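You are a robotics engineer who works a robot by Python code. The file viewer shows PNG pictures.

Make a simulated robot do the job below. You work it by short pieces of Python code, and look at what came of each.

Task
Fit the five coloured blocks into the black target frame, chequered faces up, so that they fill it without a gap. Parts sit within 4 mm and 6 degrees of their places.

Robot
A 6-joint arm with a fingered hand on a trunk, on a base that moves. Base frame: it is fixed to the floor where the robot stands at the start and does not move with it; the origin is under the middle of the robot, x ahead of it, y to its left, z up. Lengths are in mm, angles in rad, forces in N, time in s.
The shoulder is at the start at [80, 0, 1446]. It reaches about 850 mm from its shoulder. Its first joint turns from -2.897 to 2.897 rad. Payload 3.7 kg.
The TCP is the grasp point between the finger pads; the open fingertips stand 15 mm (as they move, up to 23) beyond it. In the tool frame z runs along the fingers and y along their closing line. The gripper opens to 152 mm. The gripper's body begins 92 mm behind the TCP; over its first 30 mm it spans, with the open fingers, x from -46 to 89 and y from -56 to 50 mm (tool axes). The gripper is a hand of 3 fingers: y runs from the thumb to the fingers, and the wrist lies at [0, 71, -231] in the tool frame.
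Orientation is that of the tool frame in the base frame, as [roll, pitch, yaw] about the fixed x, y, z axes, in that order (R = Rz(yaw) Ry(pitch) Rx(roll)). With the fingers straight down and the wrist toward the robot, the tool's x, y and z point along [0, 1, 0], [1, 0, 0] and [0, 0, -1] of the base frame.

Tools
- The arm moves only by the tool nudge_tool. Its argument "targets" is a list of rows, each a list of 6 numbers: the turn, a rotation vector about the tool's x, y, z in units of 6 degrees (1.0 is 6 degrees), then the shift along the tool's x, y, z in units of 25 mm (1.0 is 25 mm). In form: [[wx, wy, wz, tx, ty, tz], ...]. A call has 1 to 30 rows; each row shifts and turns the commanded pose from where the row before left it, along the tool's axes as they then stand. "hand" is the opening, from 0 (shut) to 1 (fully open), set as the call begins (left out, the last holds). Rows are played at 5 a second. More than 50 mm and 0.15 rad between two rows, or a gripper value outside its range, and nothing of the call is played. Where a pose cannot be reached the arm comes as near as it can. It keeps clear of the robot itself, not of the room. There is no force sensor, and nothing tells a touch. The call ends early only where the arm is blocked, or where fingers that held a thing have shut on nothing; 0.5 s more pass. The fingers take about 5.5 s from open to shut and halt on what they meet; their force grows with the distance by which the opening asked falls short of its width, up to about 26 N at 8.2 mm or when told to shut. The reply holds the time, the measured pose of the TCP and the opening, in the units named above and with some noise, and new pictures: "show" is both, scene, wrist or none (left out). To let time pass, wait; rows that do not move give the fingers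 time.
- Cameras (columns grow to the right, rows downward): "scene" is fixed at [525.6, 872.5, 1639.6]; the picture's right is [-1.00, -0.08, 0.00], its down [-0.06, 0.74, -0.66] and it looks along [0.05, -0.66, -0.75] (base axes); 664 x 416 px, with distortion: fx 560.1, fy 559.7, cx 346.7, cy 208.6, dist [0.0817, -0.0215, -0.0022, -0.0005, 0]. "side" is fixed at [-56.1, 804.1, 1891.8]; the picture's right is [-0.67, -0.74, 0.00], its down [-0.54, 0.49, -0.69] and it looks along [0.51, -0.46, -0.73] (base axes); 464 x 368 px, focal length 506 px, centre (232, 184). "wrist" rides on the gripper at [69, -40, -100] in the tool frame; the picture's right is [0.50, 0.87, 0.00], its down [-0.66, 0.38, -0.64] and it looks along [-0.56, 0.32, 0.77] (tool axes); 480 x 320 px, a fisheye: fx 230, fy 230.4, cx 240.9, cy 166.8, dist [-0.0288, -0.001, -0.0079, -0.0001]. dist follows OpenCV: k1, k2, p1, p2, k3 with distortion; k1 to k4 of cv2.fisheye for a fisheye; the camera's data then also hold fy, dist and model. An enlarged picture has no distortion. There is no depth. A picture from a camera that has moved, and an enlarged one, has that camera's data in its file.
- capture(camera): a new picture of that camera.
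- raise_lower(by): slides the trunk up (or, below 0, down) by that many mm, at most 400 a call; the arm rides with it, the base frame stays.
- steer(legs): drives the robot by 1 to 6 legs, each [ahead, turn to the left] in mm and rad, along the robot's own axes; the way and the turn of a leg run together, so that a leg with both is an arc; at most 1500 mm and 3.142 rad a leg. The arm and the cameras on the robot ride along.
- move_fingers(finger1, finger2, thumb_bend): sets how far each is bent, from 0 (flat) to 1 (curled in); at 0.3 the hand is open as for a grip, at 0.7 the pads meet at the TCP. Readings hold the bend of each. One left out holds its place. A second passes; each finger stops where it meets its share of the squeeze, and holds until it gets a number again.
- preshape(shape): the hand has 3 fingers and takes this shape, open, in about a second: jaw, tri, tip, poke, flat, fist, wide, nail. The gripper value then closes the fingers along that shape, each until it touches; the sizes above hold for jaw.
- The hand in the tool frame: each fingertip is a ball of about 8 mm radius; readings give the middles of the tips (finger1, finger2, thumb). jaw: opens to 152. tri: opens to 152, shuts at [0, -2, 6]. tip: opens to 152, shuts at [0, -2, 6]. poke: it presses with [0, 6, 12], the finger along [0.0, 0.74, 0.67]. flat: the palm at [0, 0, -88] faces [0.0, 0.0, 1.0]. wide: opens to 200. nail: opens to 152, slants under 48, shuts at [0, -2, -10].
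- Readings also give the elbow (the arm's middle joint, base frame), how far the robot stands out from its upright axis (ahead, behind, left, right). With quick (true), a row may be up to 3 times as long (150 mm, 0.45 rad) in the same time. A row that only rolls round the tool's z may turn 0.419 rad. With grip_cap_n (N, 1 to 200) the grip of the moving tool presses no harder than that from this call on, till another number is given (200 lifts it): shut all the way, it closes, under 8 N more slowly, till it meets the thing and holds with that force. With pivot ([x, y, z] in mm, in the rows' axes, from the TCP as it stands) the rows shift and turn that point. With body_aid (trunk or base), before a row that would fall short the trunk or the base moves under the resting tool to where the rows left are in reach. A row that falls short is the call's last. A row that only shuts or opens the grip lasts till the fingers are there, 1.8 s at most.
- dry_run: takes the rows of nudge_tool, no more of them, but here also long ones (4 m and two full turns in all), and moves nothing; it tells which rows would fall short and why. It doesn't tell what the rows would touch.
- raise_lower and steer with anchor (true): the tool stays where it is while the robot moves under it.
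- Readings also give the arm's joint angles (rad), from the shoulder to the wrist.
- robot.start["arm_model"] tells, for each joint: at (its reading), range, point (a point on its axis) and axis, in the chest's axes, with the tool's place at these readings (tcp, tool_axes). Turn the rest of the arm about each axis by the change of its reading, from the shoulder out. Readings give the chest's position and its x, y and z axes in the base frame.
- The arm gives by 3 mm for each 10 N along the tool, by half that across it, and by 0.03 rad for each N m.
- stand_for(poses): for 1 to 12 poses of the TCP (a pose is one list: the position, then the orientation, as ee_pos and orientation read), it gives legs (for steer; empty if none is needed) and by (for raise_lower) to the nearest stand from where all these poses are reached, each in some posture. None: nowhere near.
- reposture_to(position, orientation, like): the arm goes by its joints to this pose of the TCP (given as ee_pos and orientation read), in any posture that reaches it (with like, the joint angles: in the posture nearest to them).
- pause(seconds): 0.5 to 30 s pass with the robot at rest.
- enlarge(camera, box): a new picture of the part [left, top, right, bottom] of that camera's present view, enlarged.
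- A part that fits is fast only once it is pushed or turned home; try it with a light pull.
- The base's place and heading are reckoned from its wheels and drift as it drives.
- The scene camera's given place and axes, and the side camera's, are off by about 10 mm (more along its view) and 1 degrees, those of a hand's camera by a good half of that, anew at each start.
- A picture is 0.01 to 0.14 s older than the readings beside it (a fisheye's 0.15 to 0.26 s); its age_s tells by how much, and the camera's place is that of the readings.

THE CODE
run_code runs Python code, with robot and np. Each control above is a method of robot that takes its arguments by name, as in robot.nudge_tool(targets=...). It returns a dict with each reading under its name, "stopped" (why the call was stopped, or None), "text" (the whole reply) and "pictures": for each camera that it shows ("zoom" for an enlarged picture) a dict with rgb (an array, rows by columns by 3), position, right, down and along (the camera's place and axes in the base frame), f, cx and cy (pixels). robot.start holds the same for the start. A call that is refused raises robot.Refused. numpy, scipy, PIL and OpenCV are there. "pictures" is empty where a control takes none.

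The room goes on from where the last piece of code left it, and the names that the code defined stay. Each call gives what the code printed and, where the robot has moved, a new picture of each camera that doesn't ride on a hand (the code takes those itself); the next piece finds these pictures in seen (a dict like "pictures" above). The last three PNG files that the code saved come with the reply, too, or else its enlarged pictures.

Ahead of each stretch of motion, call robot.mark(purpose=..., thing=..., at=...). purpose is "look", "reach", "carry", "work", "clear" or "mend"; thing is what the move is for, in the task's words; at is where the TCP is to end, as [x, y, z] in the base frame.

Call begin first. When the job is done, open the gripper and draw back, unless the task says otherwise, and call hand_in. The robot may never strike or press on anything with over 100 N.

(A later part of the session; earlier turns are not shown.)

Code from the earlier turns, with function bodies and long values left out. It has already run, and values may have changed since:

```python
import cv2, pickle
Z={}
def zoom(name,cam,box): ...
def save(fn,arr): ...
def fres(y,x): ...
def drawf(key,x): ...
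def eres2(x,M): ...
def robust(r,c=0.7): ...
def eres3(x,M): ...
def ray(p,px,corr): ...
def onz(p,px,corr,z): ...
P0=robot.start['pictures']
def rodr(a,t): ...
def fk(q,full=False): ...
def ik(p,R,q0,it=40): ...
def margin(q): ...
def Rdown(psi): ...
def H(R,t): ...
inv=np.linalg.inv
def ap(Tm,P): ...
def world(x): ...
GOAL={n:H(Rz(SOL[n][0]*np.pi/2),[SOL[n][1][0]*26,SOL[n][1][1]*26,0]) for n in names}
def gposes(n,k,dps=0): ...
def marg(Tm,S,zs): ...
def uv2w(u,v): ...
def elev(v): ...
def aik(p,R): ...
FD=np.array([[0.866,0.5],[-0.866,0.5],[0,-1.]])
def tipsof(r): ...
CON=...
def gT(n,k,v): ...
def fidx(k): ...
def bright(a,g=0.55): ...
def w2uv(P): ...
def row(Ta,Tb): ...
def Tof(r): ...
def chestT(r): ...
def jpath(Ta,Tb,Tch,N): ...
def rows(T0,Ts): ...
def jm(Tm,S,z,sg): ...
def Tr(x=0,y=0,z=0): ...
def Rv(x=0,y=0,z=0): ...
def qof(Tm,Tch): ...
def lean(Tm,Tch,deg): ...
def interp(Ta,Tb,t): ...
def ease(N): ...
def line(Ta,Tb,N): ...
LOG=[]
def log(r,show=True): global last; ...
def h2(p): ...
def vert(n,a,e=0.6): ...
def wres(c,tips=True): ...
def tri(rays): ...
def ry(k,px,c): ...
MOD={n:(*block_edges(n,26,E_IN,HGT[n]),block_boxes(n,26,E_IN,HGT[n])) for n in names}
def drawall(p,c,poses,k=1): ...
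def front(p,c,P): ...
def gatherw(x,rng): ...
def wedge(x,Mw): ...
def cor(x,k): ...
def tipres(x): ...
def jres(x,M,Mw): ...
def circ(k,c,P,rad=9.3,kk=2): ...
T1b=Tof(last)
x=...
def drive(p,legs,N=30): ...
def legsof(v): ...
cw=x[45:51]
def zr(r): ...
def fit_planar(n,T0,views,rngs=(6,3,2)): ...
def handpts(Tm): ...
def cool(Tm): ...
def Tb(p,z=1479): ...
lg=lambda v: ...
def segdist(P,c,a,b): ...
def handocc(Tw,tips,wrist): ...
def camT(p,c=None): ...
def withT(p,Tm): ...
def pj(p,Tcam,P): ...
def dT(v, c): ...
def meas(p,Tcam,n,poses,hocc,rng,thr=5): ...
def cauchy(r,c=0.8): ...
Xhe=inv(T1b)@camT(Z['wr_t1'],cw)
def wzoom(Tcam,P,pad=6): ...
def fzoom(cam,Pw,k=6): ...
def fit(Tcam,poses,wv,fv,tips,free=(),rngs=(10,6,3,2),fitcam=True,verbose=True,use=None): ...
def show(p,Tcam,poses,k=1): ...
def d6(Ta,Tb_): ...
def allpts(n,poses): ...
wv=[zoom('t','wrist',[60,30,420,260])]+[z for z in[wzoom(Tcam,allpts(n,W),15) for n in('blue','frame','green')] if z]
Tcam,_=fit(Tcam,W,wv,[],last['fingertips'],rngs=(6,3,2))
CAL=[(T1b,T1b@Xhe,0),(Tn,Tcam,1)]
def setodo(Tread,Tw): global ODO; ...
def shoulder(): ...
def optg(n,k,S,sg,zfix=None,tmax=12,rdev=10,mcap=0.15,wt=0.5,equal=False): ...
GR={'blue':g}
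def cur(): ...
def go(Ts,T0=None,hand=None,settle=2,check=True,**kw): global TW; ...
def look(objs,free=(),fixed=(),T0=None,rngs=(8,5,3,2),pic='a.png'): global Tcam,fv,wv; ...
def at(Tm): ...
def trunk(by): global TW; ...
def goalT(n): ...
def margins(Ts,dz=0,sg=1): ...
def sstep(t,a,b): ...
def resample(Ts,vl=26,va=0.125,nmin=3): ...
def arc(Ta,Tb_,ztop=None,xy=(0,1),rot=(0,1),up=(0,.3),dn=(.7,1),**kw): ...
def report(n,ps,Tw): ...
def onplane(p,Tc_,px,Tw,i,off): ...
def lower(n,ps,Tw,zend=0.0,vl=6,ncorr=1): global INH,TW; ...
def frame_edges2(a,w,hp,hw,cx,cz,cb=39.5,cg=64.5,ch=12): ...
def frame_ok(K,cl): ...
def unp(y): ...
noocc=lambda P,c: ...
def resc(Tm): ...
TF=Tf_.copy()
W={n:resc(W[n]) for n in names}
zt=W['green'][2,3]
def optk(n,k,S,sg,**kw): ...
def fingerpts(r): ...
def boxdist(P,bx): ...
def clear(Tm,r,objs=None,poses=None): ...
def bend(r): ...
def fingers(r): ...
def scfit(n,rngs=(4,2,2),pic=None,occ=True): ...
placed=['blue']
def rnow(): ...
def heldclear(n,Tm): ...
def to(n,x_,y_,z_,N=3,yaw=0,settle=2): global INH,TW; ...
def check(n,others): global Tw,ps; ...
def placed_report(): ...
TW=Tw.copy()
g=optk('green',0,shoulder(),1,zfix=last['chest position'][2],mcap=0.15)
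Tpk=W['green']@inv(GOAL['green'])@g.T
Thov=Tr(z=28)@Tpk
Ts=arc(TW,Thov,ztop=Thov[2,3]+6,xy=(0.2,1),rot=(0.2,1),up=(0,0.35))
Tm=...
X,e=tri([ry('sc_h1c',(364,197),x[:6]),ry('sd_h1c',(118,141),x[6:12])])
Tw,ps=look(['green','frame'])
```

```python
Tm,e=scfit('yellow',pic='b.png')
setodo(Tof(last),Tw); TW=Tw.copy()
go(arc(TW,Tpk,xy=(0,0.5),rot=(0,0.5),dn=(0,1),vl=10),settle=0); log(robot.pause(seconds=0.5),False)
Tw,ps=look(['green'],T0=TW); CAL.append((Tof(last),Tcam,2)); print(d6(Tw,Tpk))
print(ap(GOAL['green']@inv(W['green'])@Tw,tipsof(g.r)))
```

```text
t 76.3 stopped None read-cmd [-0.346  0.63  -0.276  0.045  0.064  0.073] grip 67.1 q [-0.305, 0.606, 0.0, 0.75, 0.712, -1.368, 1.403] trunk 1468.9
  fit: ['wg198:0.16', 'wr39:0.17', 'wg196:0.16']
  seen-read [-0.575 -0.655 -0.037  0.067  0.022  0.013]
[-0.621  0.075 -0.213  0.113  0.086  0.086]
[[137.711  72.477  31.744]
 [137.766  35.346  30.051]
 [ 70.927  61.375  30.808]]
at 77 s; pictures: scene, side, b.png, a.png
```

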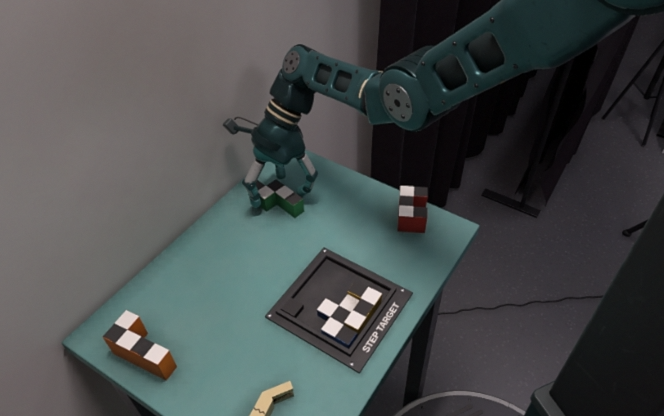

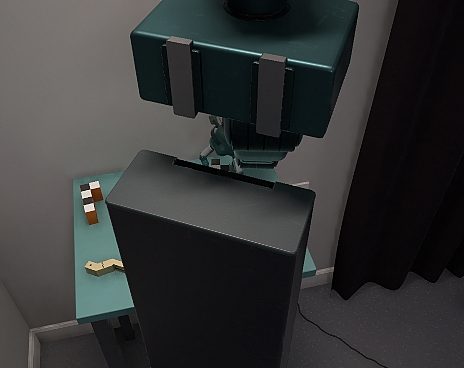

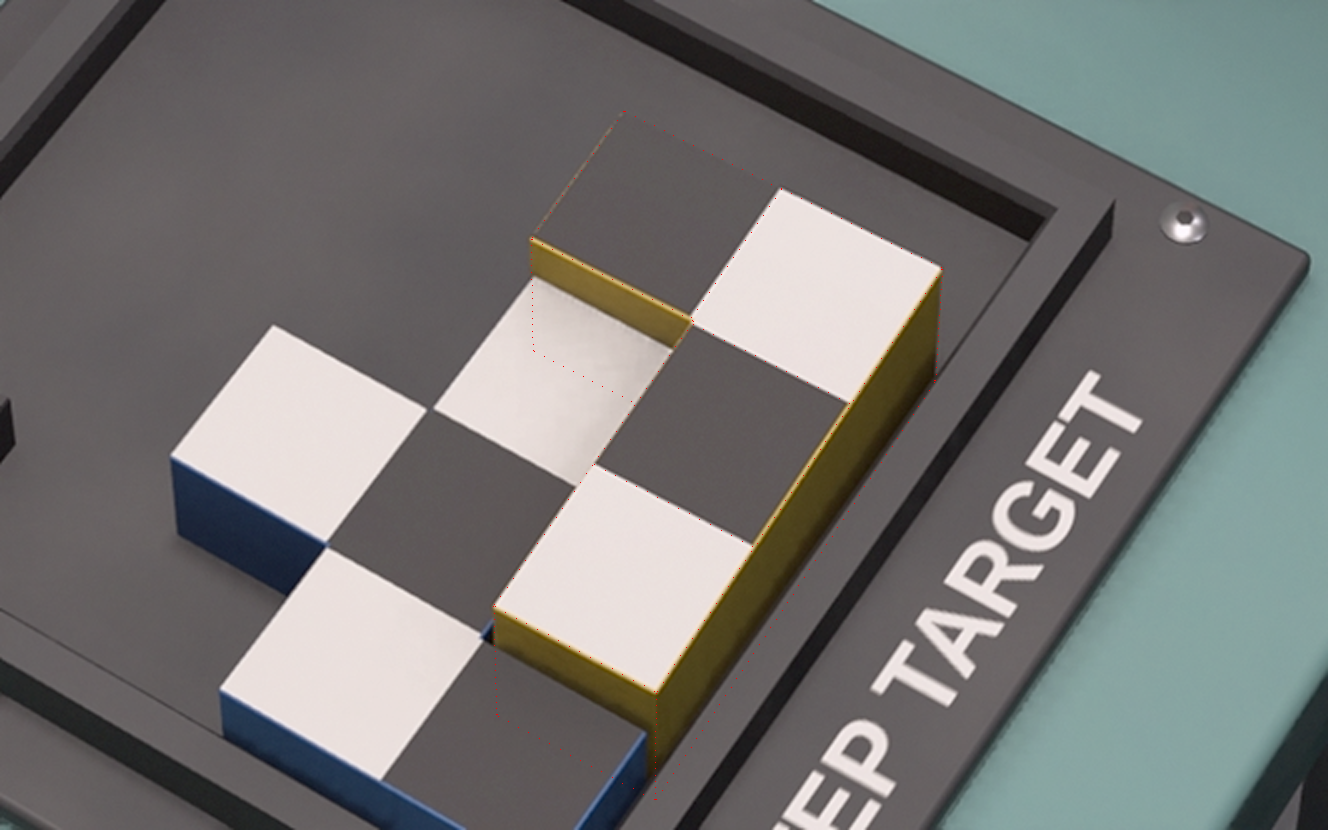

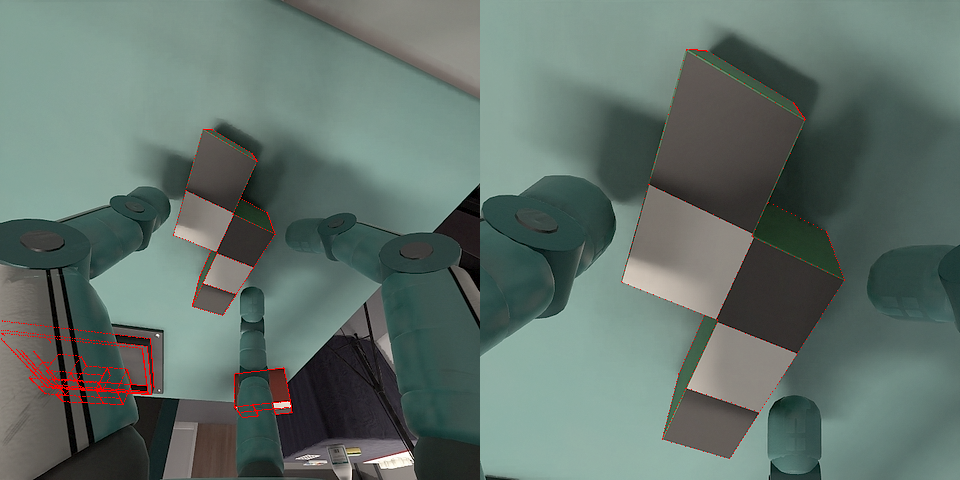

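```python
fingers(g.r-[3,2,6]); log(robot.pause(seconds=0.5),False)
Tw0=Tw.copy()
def inhand(n,Tw0):
    global Tcam,wv,fv
    Tcam=Tw0@Xhe; wv=[zoom('t','wrist',[60,30,420,260]),wzoom(Tcam,allpts(n,W),8)]
    _,p_=fit(Tcam,W,wv[:1],[],last['fingertips'],free=(n,),rngs=(8,5,3),fitcam=False,verbose=False)
    _,p_=fit(Tcam,p_,wv,[],last['fingertips'],free=(n,),rngs=(4,3,2),fitcam=False)
    save('a.png',np.hstack([show(p,Tcam,p_) for p in wv]))
    print('block moved',d6(p_[n],W[n])); print(ap(GOAL[n]@inv(p_[n])@Tw0,last['fingertips'])); return p_
ps=inhand('green',Tw0)
INH=inv(Tw)@ps['green']; TW=Tw.copy(); setodo(Tof(last),Tw)
def vet(n,Ts,sg=1):
    mg=margins(Ts,sg=sg); print(len(Ts),mg.min(0)); ok=mg[:,:3].min()>0.02
    for Tm in Ts:
        h=heldclear(n,Tm); c=clear(Tm,rnow(),[m for m in W if m!=n]); print(h,c)
        ok&=min(list(h[0].values())+[99])>3 and min([min(v) for v in c.values()]+[99])>4
    return ok
Tg=TF@Tr(6,7,15)@GOAL['green']@inv(INH)
Ts=arc(TW,Tg,ztop=TW[2,3]+27,xy=(0.1,0.95),rot=(0.1,0.85),up=(0,0.3),dn=(0.7,1)); ok=vet('green',Ts); print(ok)
```

```text
t 78.0 None asked [15.572 22.225 50.483] r [14.221 18.118 55.302] z [7.7 4.6 6.3] [0.66, 0.65, 0.45]
  fit: ['wg179:0.14', 'wr36:0.29', 'wg175:0.12']
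block moved [ 1.205  2.184  0.311  0.123 -0.169 -3.229]
[[135.88   77.295  30.919]
 [137.807  40.468  29.774]
 [ 73.184  61.119  28.625]]
13 [ 0.208  1.449  0.256 -0.136]
({}, 9.7) {}
({}, 20.6) {}
({}, 26.8) {}
({}, 27.1) {}
({}, 27.1) {}
({'frame': 19.1}, 27.2) {}
({'frame': 14.1}, 27.2) {}
({'frame': 12.3}, 27.2) {}
({'frame': 12.3}, 27.2) {}
({'yellow': 21.4, 'frame': 12.1}, 27.0) {}
({'yellow': 15.3, 'frame': 10.8}, 25.7) {}
({'yellow': 10.3, 'blue': 19.4, 'frame': 8.5}, 23.4) {}
({'yellow': 7.0, 'blue': 11.3, 'frame': 5.0}, 19.9) {'yellow': [45.1, 35.4, 14.9]}
True
at 78 s; pictures: scene, side, a.png
```

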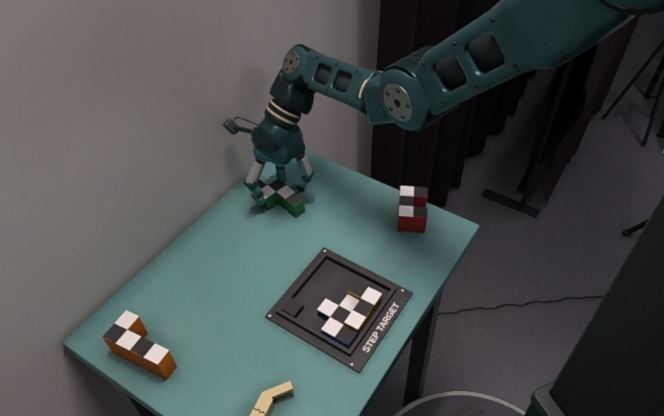

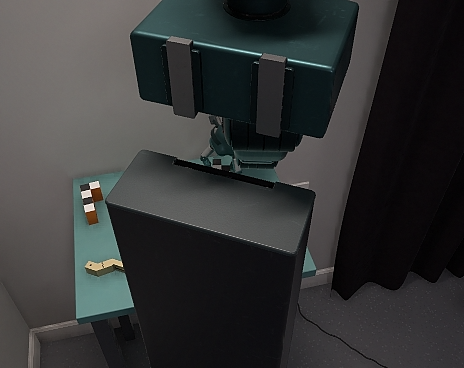

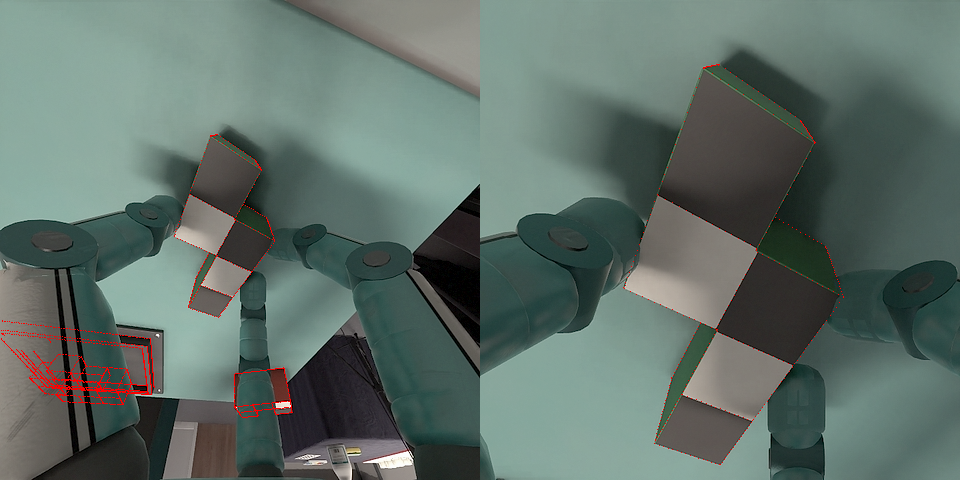

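```python
print(LOG[-2]['fingertips'],last['fingertips'])
t=np.array(last['fingertips']); print('lateral',[round(float(t[i,:2]@[-FD[i][1],FD[i][0]]),1) for i in range(3)])
z=wzoom(Tcam,ap(Tw,t[:2]),28); Z['t']=z
p=fzoom('scene',ap(Tw,t).mean(0))
save('a.png',cv2.resize(bright(z['rgb'],0.7),None,fx=2,fy=2)); save('b.png',cv2.resize(bright(p['rgb'],0.7),None,fx=1.5,fy=1.5))
```

```text
[[12.7, 6.4, 7.7], [-16.0, 8.5, 4.6], [-0.5, -55.3, 6.3]] [[17.0, 9.3, 6.4], [-19.8, 11.9, 5.9], [-0.4, -53.1, 7.5]]
lateral [-0.4, -0.4, -0.4]
at 78 s; pictures: a.png, b.png
```

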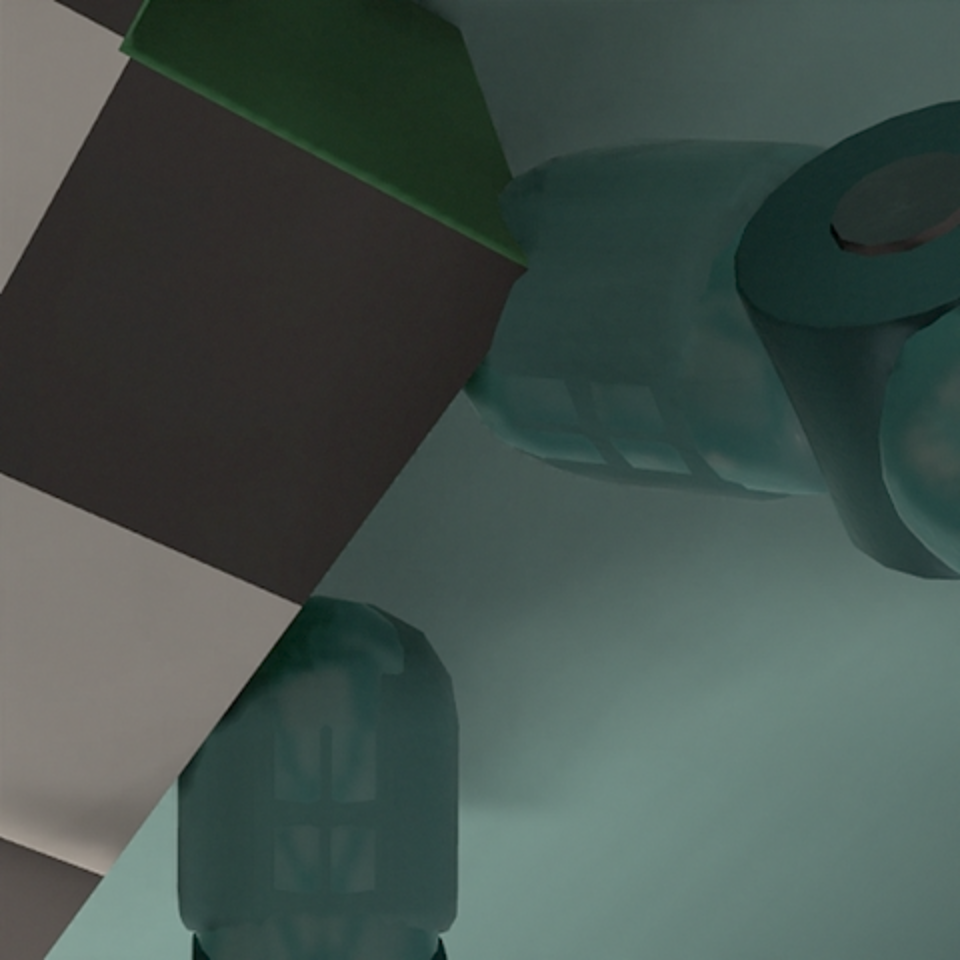

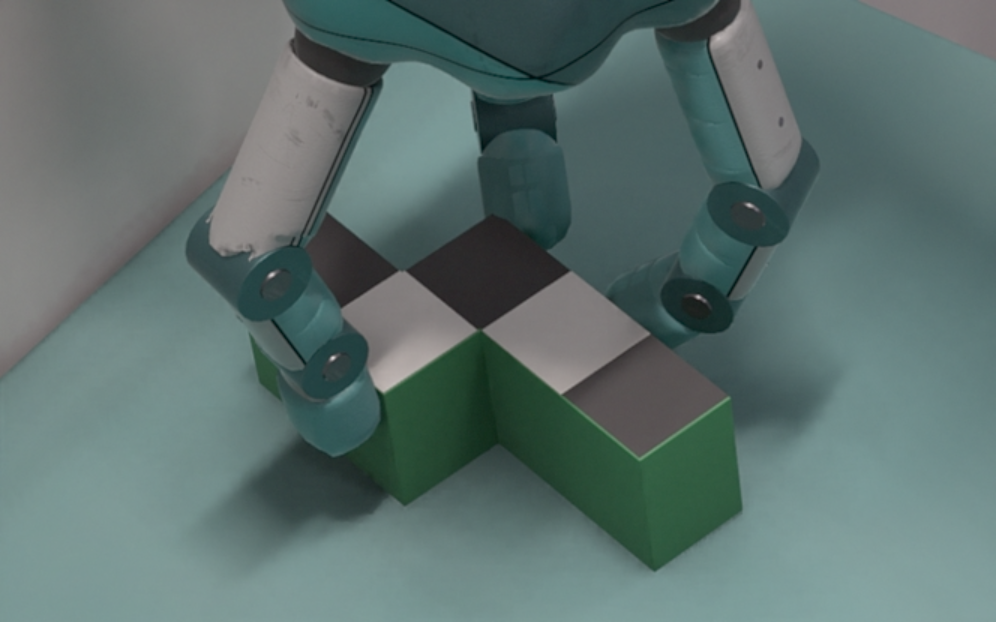

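```python
robot.mark(purpose='carry',thing='green block',at=at(goalT('green')@inv(INH)))
go(line(TW,Tr(z=8)@TW,2),settle=0); log(robot.pause(seconds=0.5),False); print(last['fingertips'])
W['green']=TW@INH; ps=inhand('green',TW)
```

```text
t 79.4 stopped None read-cmd [ 1.4   -0.106 -0.3   -0.109  0.018 -0.003] grip 49.6 q [-0.305, 0.592, 0.0, 0.808, 0.705, -1.401, 1.433] trunk 1468.9
[[16.2, 8.7, 6.6], [-19.6, 11.9, 5.7], [-0.2, -54.1, 5.7]]
  fit: ['wg176:0.13', 'wr38:0.09', 'wg171:0.14']
block moved [ 2.198 -1.847 -5.625 -1.915 -5.554  0.672]
[[134.881  76.155  31.63 ]
 [136.949  40.367  34.393]
 [ 71.644  61.576  30.17 ]]
at 80 s; pictures: scene, side, a.png
```

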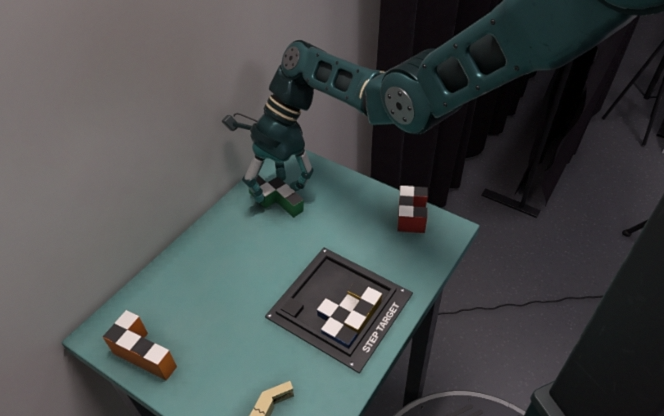

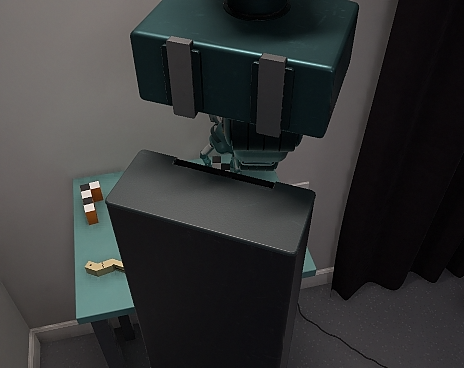

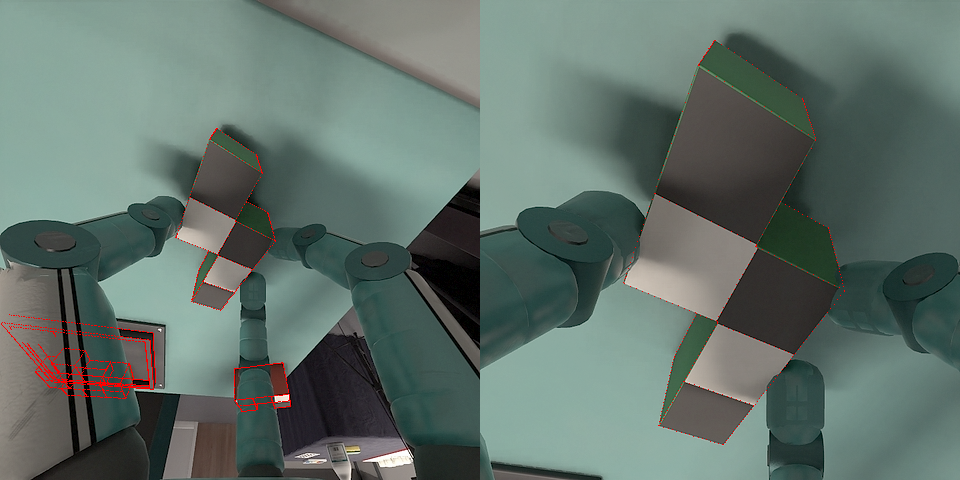

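```python
robot.mark(purpose='mend',thing='green block',at=at(Tr(z=-8)@TW))
go(line(TW,Tr(z=-7.5)@TW,3),settle=0)
fingers([26,31,60]); log(robot.pause(seconds=0.5),False); print(rnow())
W['green']=Tw0@INH
Tm,e=scfit('green',rngs=(8,5,3,2)); print(e,d6(Tm,W['green'])); W['green']=Tm
Tw,ps=look(['green'],T0=TW); print(d6(Tw,TW))
CON['green']=[(0,70.6,(62.5,66),(31,32)),(0,137.4,(36,42),(27,31)),(0,137.4,(69,71.5),(27,31))]
g=optk('green',0,shoulder(),1,zfix=last['chest position'][2],mcap=0.12); GR['green']=g
Tpk=W['green']@inv(GOAL['green'])@g.T; print(d6(Tpk,Tw)); print(clear(Tpk,rnow()))
```

```text
t 81.0 stopped None read-cmd [ 1.394 -1.506  0.1   -0.109  0.018 -0.003] grip 49.8 q [-0.305, 0.606, 0.0, 0.754, 0.71, -1.37, 1.407] trunk 1468.9
t 82.0 None asked [26 31 60] r [27.858 32.039 62.101] z [7.6 6.1 5.9] [0.6, 0.57, 0.43]
[27.858 32.039 62.101]
(160, 0.19) [-1.961 -2.297 -0.311 -0.122  0.17   2.653]
  fit: ['wg200:0.16', 'wr38:0.18', 'wg195:0.16']
  seen-read [-1.007  1.217  0.212  0.09   0.035 -0.018]
[ 0.188 -0.088  0.012  0.023  0.013 -0.018]
green 0 m 0.12 tilt 1.2 skew -4.2 trunk 1469 r(f1,f2,th) [15.953 20.547 57.996] contact fingers [2, 1, 0] True
   [ 70.6    62.5    31.    137.4    39.814  30.357 137.4    71.5    31.   ]
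   [0.643 1.6   0.12  1.095 0.59  1.553 0.191 1.07  0.296 1.447 1.791 0.302 0.198 1.36  2.064 0.306]
[-1.499 -1.933 -0.728  1.304  0.767 -0.42 ]
{'green': [6.1, 4.0, 3.0]}
at 83 s; pictures: scene, side, a.png
```

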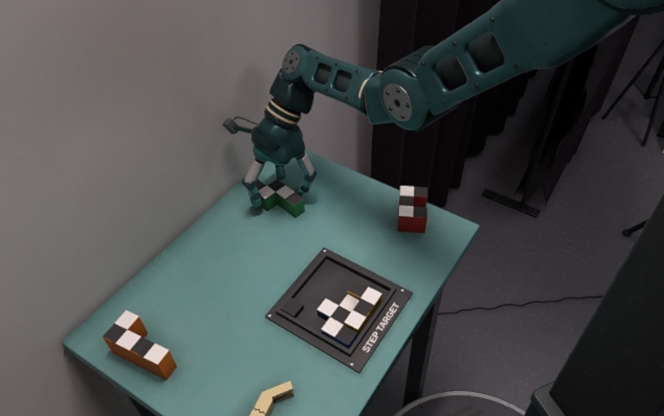

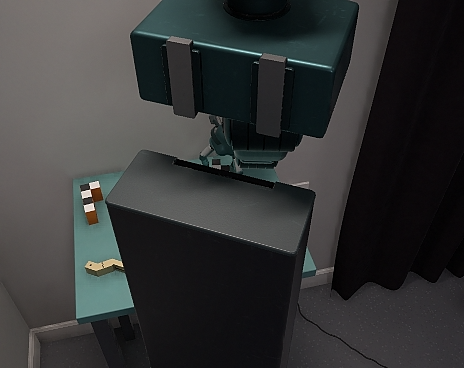

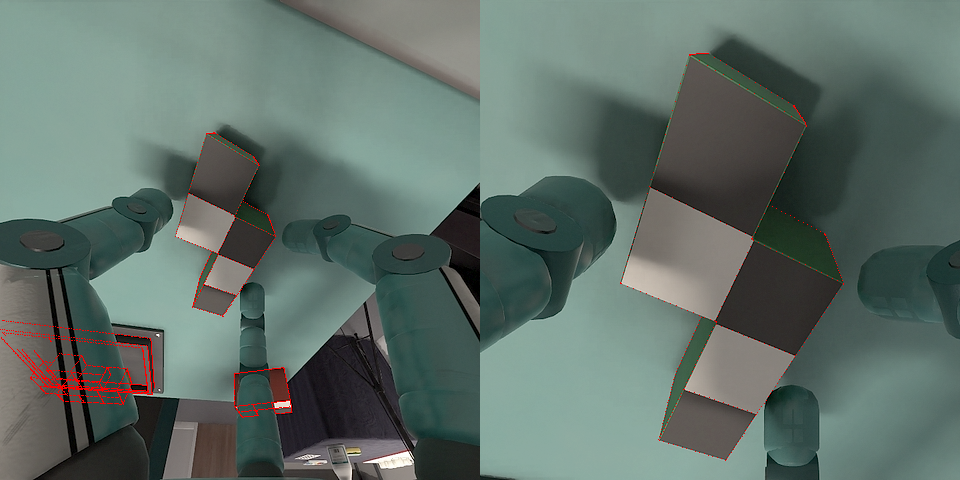

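```python
setodo(Tof(last),Tw); TW=Tw.copy()
go(line(TW,Tpk,2),settle=0)
fingers(g.r+[1.0,0,0]); fingers(g.r-[2.5,5.5,6]); log(robot.pause(seconds=0.5),False); print(rnow())
Tw,ps=look(['green','red'],free=('green',),fixed=('scene',),T0=TW); print('block moved',d6(ps['green'],W['green']),d6(Tw,TW)); print(ap(GOAL['green']@inv(ps['green'])@Tw,last['fingertips']))
```

```text
t 83.4 stopped None read-cmd [ 0.593  0.537  0.028 -0.467 -0.183 -0.028] grip 64.4 q [-0.298, 0.63, 0.0, 0.702, 0.717, -1.365, 1.4] trunk 1468.9
t 84.2 None asked [16.953 20.547 57.996] r [18.32  21.883 60.401] z [6.  5.8 6. ] [0.65, 0.63, 0.44]
t 85.5 None asked [13.453 15.047 51.996] r [13.831 16.609 54.6  ] z [5.9 5.8 5.8] [0.67, 0.66, 0.45]
[13.831 16.609 54.6  ]
  fit: ['wg171:0.17', 'wr41:0.17', 'wg168:0.15', 'wr41:0.21', 'fg133:0.26']
  seen-read [-1.015 -0.308  0.166  0.095 -0.223 -0.11 ]
block moved [-0.32  -1.056  0.155 -0.673  0.341 -0.476] [-0.521  0.429 -0.006 -0.371 -0.406 -0.139]
[[134.84   69.375  29.788]
 [134.457  42.748  29.18 ]
 [ 72.876  61.382  30.624]]
at 86 s; pictures: scene, side, a.png, b.png
```

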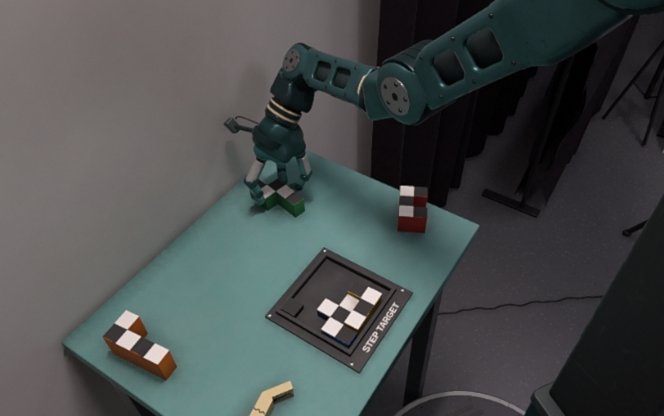

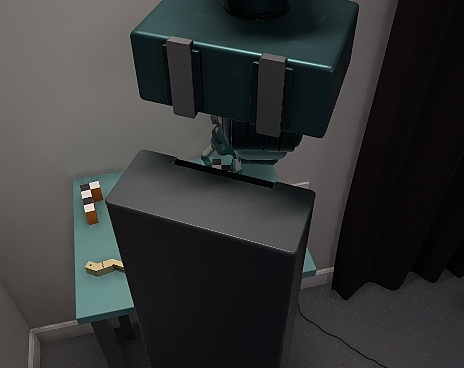

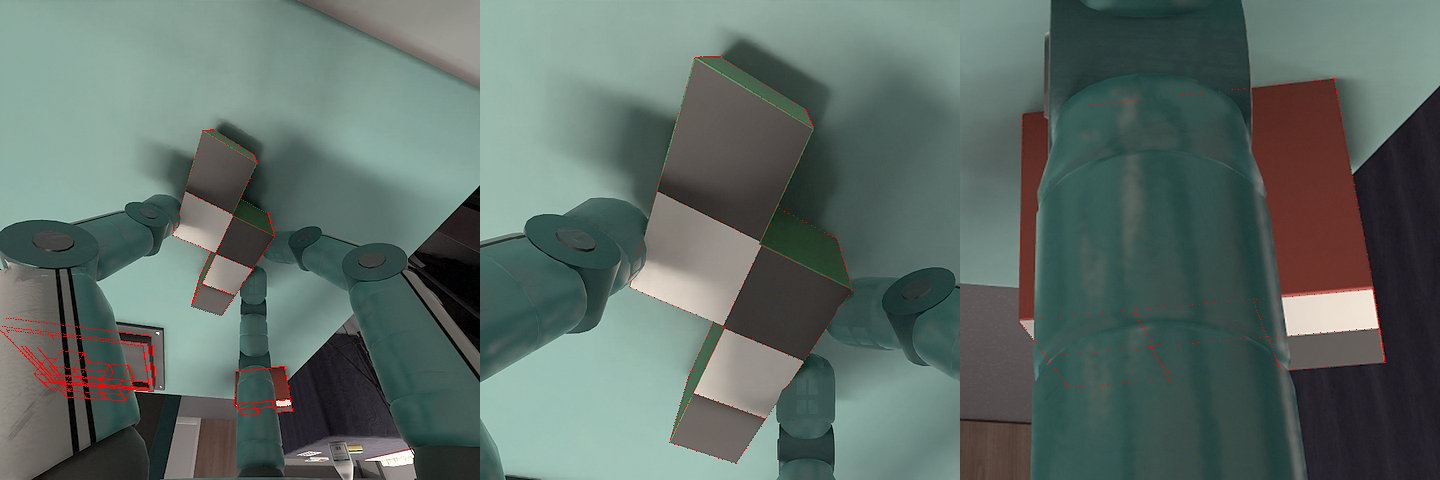

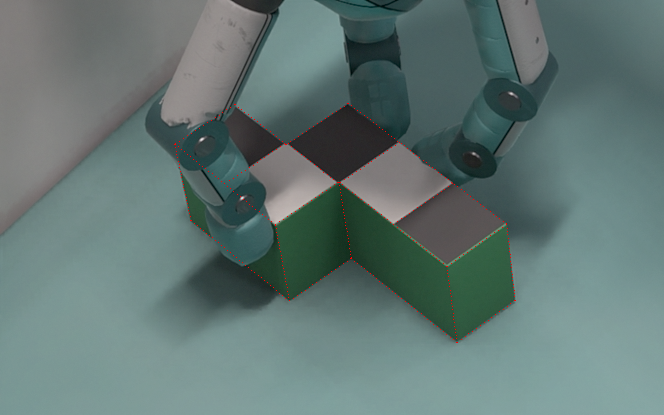

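```python
INH=inv(Tw)@ps['green']; TW=Tw.copy(); setodo(Tof(last),Tw)
Tg=TF@Tr(6,8,16)@GOAL['green']@inv(INH)
Ts=arc(TW,Tg,ztop=TW[2,3]+28,xy=(0.1,0.95),rot=(0.1,0.85),up=(0,0.3),dn=(0.7,1)); assert vet('green',Ts)
robot.mark(purpose='carry',thing='green block',at=at(goalT('green')@inv(INH)))
go(Ts,settle=0); log(robot.pause(seconds=0.5),False); W['green']=TW@INH
check('green',['yellow','frame'])
```

```text
13 [ 0.212  1.421  0.21  -0.129]
({}, 10.0) {}
({}, 21.3) {}
({}, 27.9) {}
({}, 28.5) {}
({}, 28.6) {}
({'frame': 22.1}, 28.6) {}
({'frame': 16.4}, 28.7) {}
({'frame': 14.0}, 28.8) {}
({'frame': 13.9}, 28.9) {}
({'yellow': 21.8, 'frame': 13.8}, 28.8) {}
({'yellow': 15.5, 'frame': 12.4}, 27.3) {}
({'yellow': 10.3, 'blue': 20.2, 'frame': 9.8}, 24.8) {}
({'yellow': 7.2, 'blue': 12.1, 'frame': 6.0}, 20.9) {'yellow': [40.3, 33.0, 16.5]}
t 88.9 stopped None read-cmd [-0.448 -0.578  2.035 -0.16   0.014 -0.29 ] grip 48.4 q [-0.368, -0.129, 0.0, 1.88, 0.726, -1.775, 1.571] trunk 1468.9
  fit: ['wg173:0.21', 'wy51:0.15', 'wr25:0.57', 'wb49:0.23', 'wf140:0.09', 'wg175:0.22', 'wy51:0.11', 'wb28:0.11', 'wf55:0.21', 'wg66:0.30', 'wy49:0.12', 'wb11:0.21', 'wf6:1.02', 'wg173:0.21', 'wy50:0.16', 'wb47:0.20', 'wf157:0.09', 'fg109:0.46']
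  seen-read [ 0.648  0.121 -0.535  0.32  -0.301 -0.108]
green err mean [ 6.16   8.179 17.459] min [ 5.937  8.078 16.952] max [ 6.333  8.278 18.114] rot [-0.65   0.27  -0.222]
  in-hand change [-0.323  0.007 -0.715 -0.007 -0.709  0.007]
at 89 s; pictures: scene, side, a.png, b.png
```

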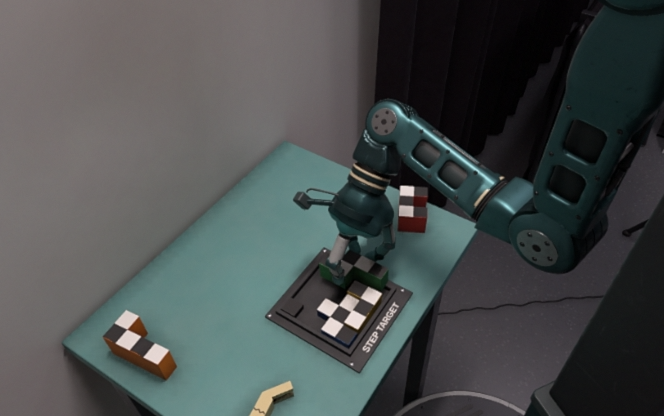

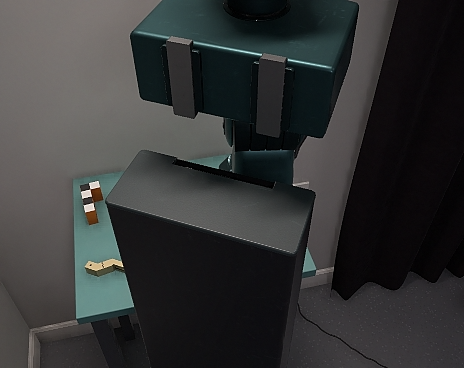

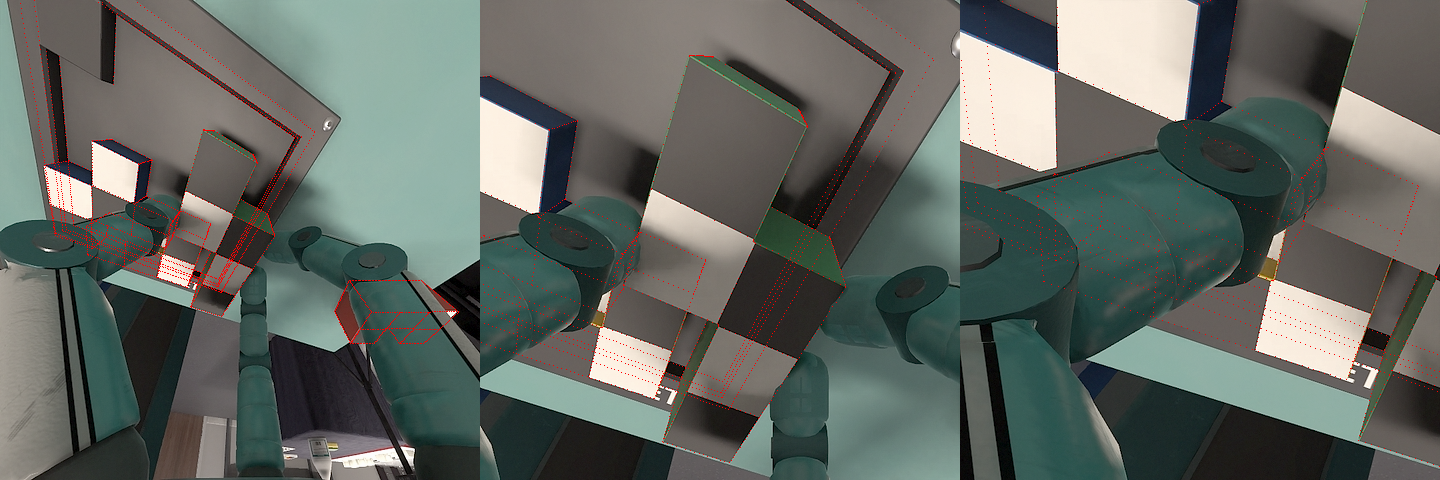

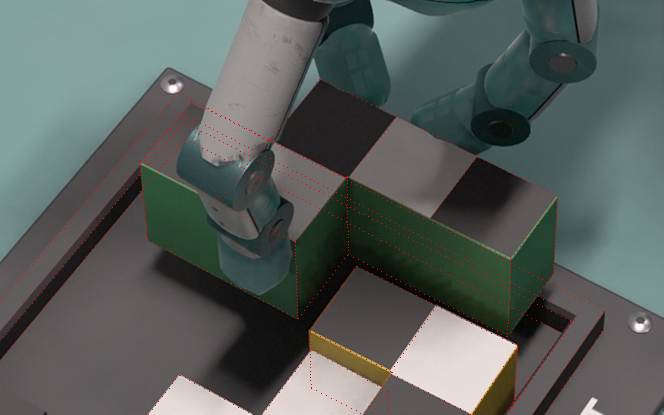

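```python
to('green',0.1,2.5,11.8,N=3,settle=0); log(robot.pause(seconds=0.5),False)
check('green',['yellow','frame']); placed_report()
```

```text
t 90.5 stopped None read-cmd [-0.892  1.309 -0.442 -0.227  0.352 -0.06 ] grip 48.4 q [-0.384, -0.157, 0.0, 1.885, 0.721, -1.742, 1.555] trunk 1468.9
  fit: ['wg172:0.16', 'wy49:0.23', 'wr7:0.69', 'wb56:0.20', 'wf124:0.11', 'wg165:0.25', 'wy47:0.18', 'wb29:0.34', 'wf43:0.12', 'wg70:0.30', 'wy47:0.26', 'wb9:0.41', 'wg176:0.18', 'wy49:0.22', 'wb55:0.18', 'wf147:0.08', 'fg107:0.42']
  seen-read [ 0.087 -1.907  0.036  0.259 -0.397  0.117]
green err mean [ 0.794  1.921 11.015] min [ 0.726  1.882 10.872] max [ 0.883  1.96  11.143] rot [0.065 0.173 0.088]
  in-hand change [-0.013  0.011 -0.031  0.069 -0.026 -0.026]
   blue (136, 0.12) [-0.6   -0.188] [-0.627 -0.216] [-0.568 -0.157] 0.04
   yellow (118, 0.25) [-0.582  0.382] [-1.225 -0.679] [0.054 1.226] 1.42
at 91 s; pictures: scene, side, a.png, b.png
```

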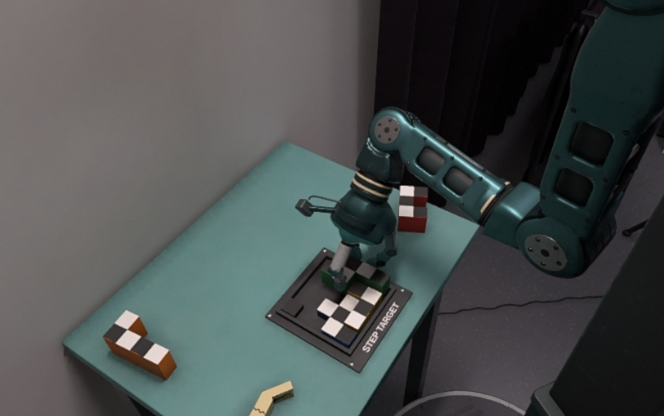

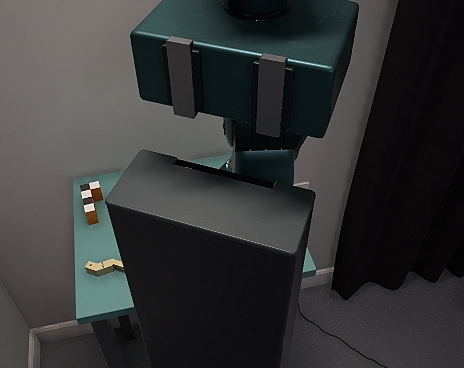

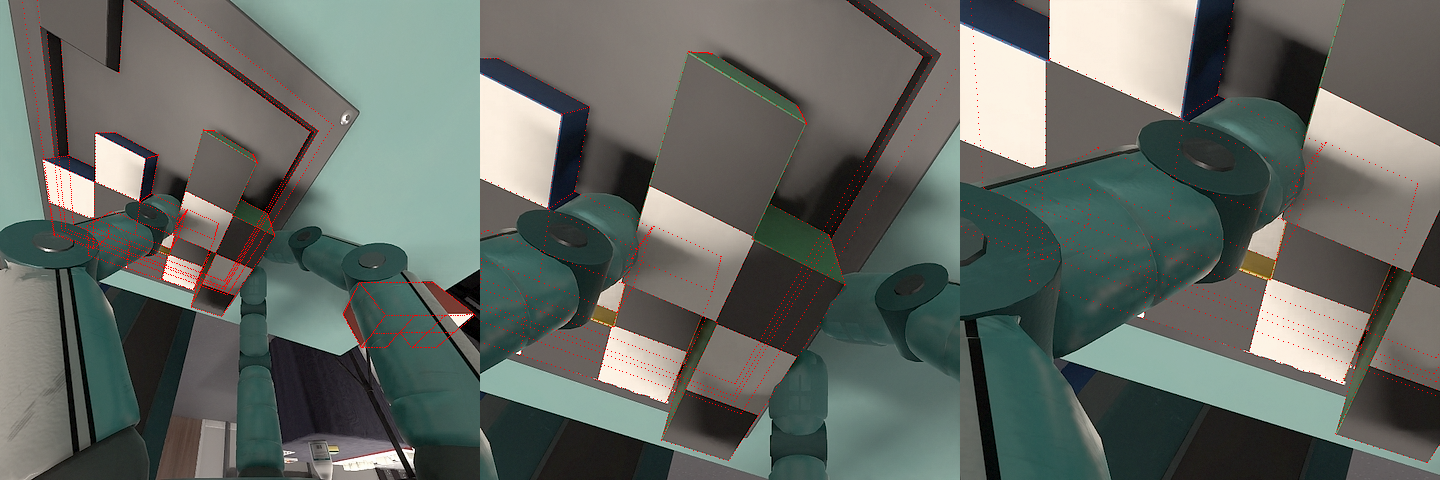

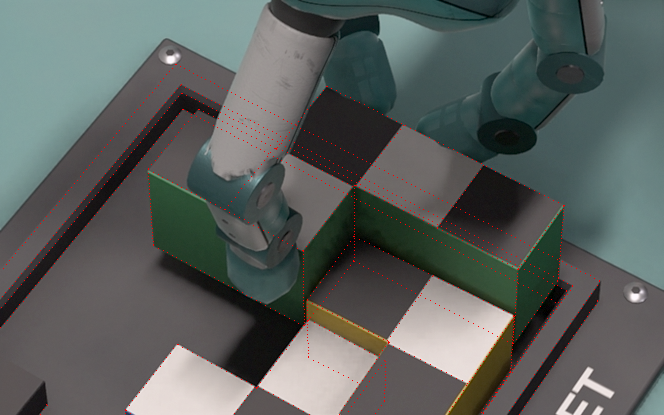

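```python
def via(n,pts):
    global TW,INH
    INH=inv(Tw)@ps[n]; TW=Tw.copy(); setodo(Tof(last),Tw); c=ap(GOAL[n],MOD[n][0].reshape(-1,3).mean(0))
    Bs=[TF@Tr(*p[:3])@Tr(*c)@Rv(z=p[3] if len(p)>3 else 0)@Tr(*-c)@GOAL[n] for p in pts]
    go([b@inv(INH) for b in Bs],settle=0); W[n]=Bs[-1]; log(robot.pause(seconds=0.5),False)
via('green',[(0.1,2,10.3),(0.1,2,7.5),(0.1,1.7,4),(0.1,1.0,1.5),(0.1,0.0,0.5)])
check('green',['yellow','frame']); placed_report()
```

```text
t 92.2 stopped None read-cmd [-0.587 -0.703  0.443 -0.04   0.197  0.206] grip 48.4 q [-0.386, -0.162, 0.0, 1.847, 0.716, -1.709, 1.529] trunk 1468.9
  fit: ['wg154:0.16', 'wy51:0.18', 'wb51:0.21', 'wf116:0.07', 'wg155:0.25', 'wy51:0.19', 'wb27:0.32', 'wf42:0.07', 'wg60:0.37', 'wy51:0.27', 'wb11:0.42', 'wg153:0.18', 'wy50:0.17', 'wb52:0.18', 'wf143:0.12', 'fg86:0.32']
  seen-read [ 0.822  0.406 -0.68   0.285 -0.35   0.051]
green err mean [0.245 0.435 0.293] min [0.192 0.405 0.136] max [0.313 0.465 0.416] rot [ 0.156 -0.005  0.068]
  in-hand change [ 0.12   0.084  0.173 -0.17   0.157  0.005]
   blue (136, 0.12) [-0.602 -0.199] [-0.616 -0.213] [-0.586 -0.182] 0.02
   yellow (111, 0.28) [-0.574  0.268] [-1.151 -0.686] [-0.003  1.027] 1.27
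at 93 s; pictures: scene, side, a.png, b.png
```

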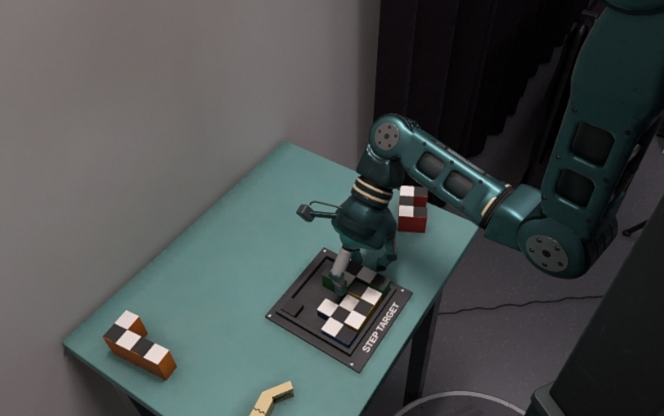

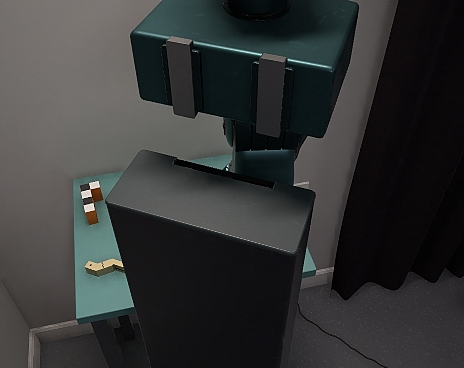

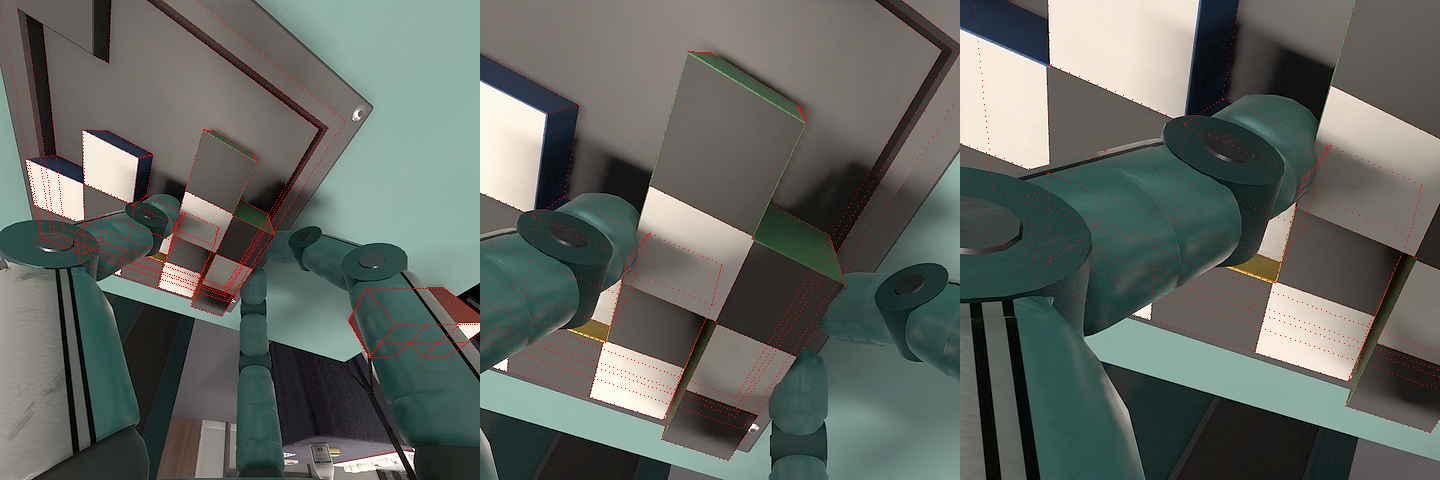

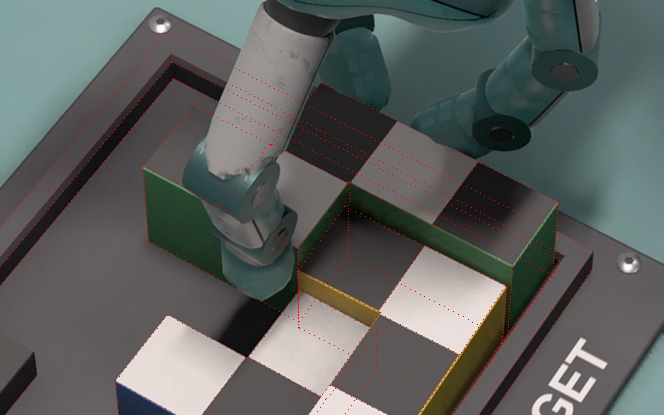

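```python
robot.mark(purpose='clear',thing='green block',at=at(Tr(z=35)@Tw))
TW=Tw.copy(); setodo(Tof(last),Tw)
fingers([23,28,63]); placed.append('green'); placed_report()
Tm,e=scfit('red'); print(e,d6(Tm,W['red']))
CON['red']=[(1,70.6,(38.5,39.5),(33,39)),(1,111.4,(58,67),(24,39)),(1,111.4,(8,22),(25,39))]
for mc in(0.06,0.1): g=optk('red',2,shoulder(),1,zfix=last['chest position'][2],mcap=mc,tmax=14)
save('a.png',Z['t']['rgb'])
```

```text
t 93.6 None asked [23 28 63] r [24.302 29.858 65.505] z [6.3 5.9 6. ] [0.62, 0.59, 0.42]
   blue (128, 0.13) [-0.604 -0.202] [-0.616 -0.215] [-0.589 -0.188] 0.02
   yellow (110, 0.23) [-0.931  0.189] [-1.337 -0.485] [-0.529  0.724] 0.9
   green (104, 0.27) [-0.68   0.082] [-1.294 -0.187] [-0.204  0.351] -0.61
(118, 0.19) [ 0.006 -0.044  0.     0.     0.     0.001]
red 2 m 0.06 tilt 6.9 skew -4.3 trunk 1469 r(f1,f2,th) [29.517 28.095 22.672] contact fingers [1, 0, 2] True
   [ 38.5    70.6    33.     67.    111.4    36.576  22.    111.4    31.151]
   [0.098 1.841 1.451 0.473 0.06  1.814 1.541 0.474 0.804 0.561 1.736 0.36  0.652 0.51  2.058 0.372]
red 2 m 0.10 tilt 9.9 skew -4.3 trunk 1469 r(f1,f2,th) [29.784 28.005 22.807] contact fingers [1, 0, 2] True
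   [ 38.5    70.6    33.     67.    111.4    38.336  22.    111.4    30.493]
   [0.138 1.853 1.54  0.438 0.1   1.828 1.631 0.438 0.798 0.516 1.727 0.369 0.643 0.477 2.047 0.382]
at 94 s; pictures: scene, side, a.png
```

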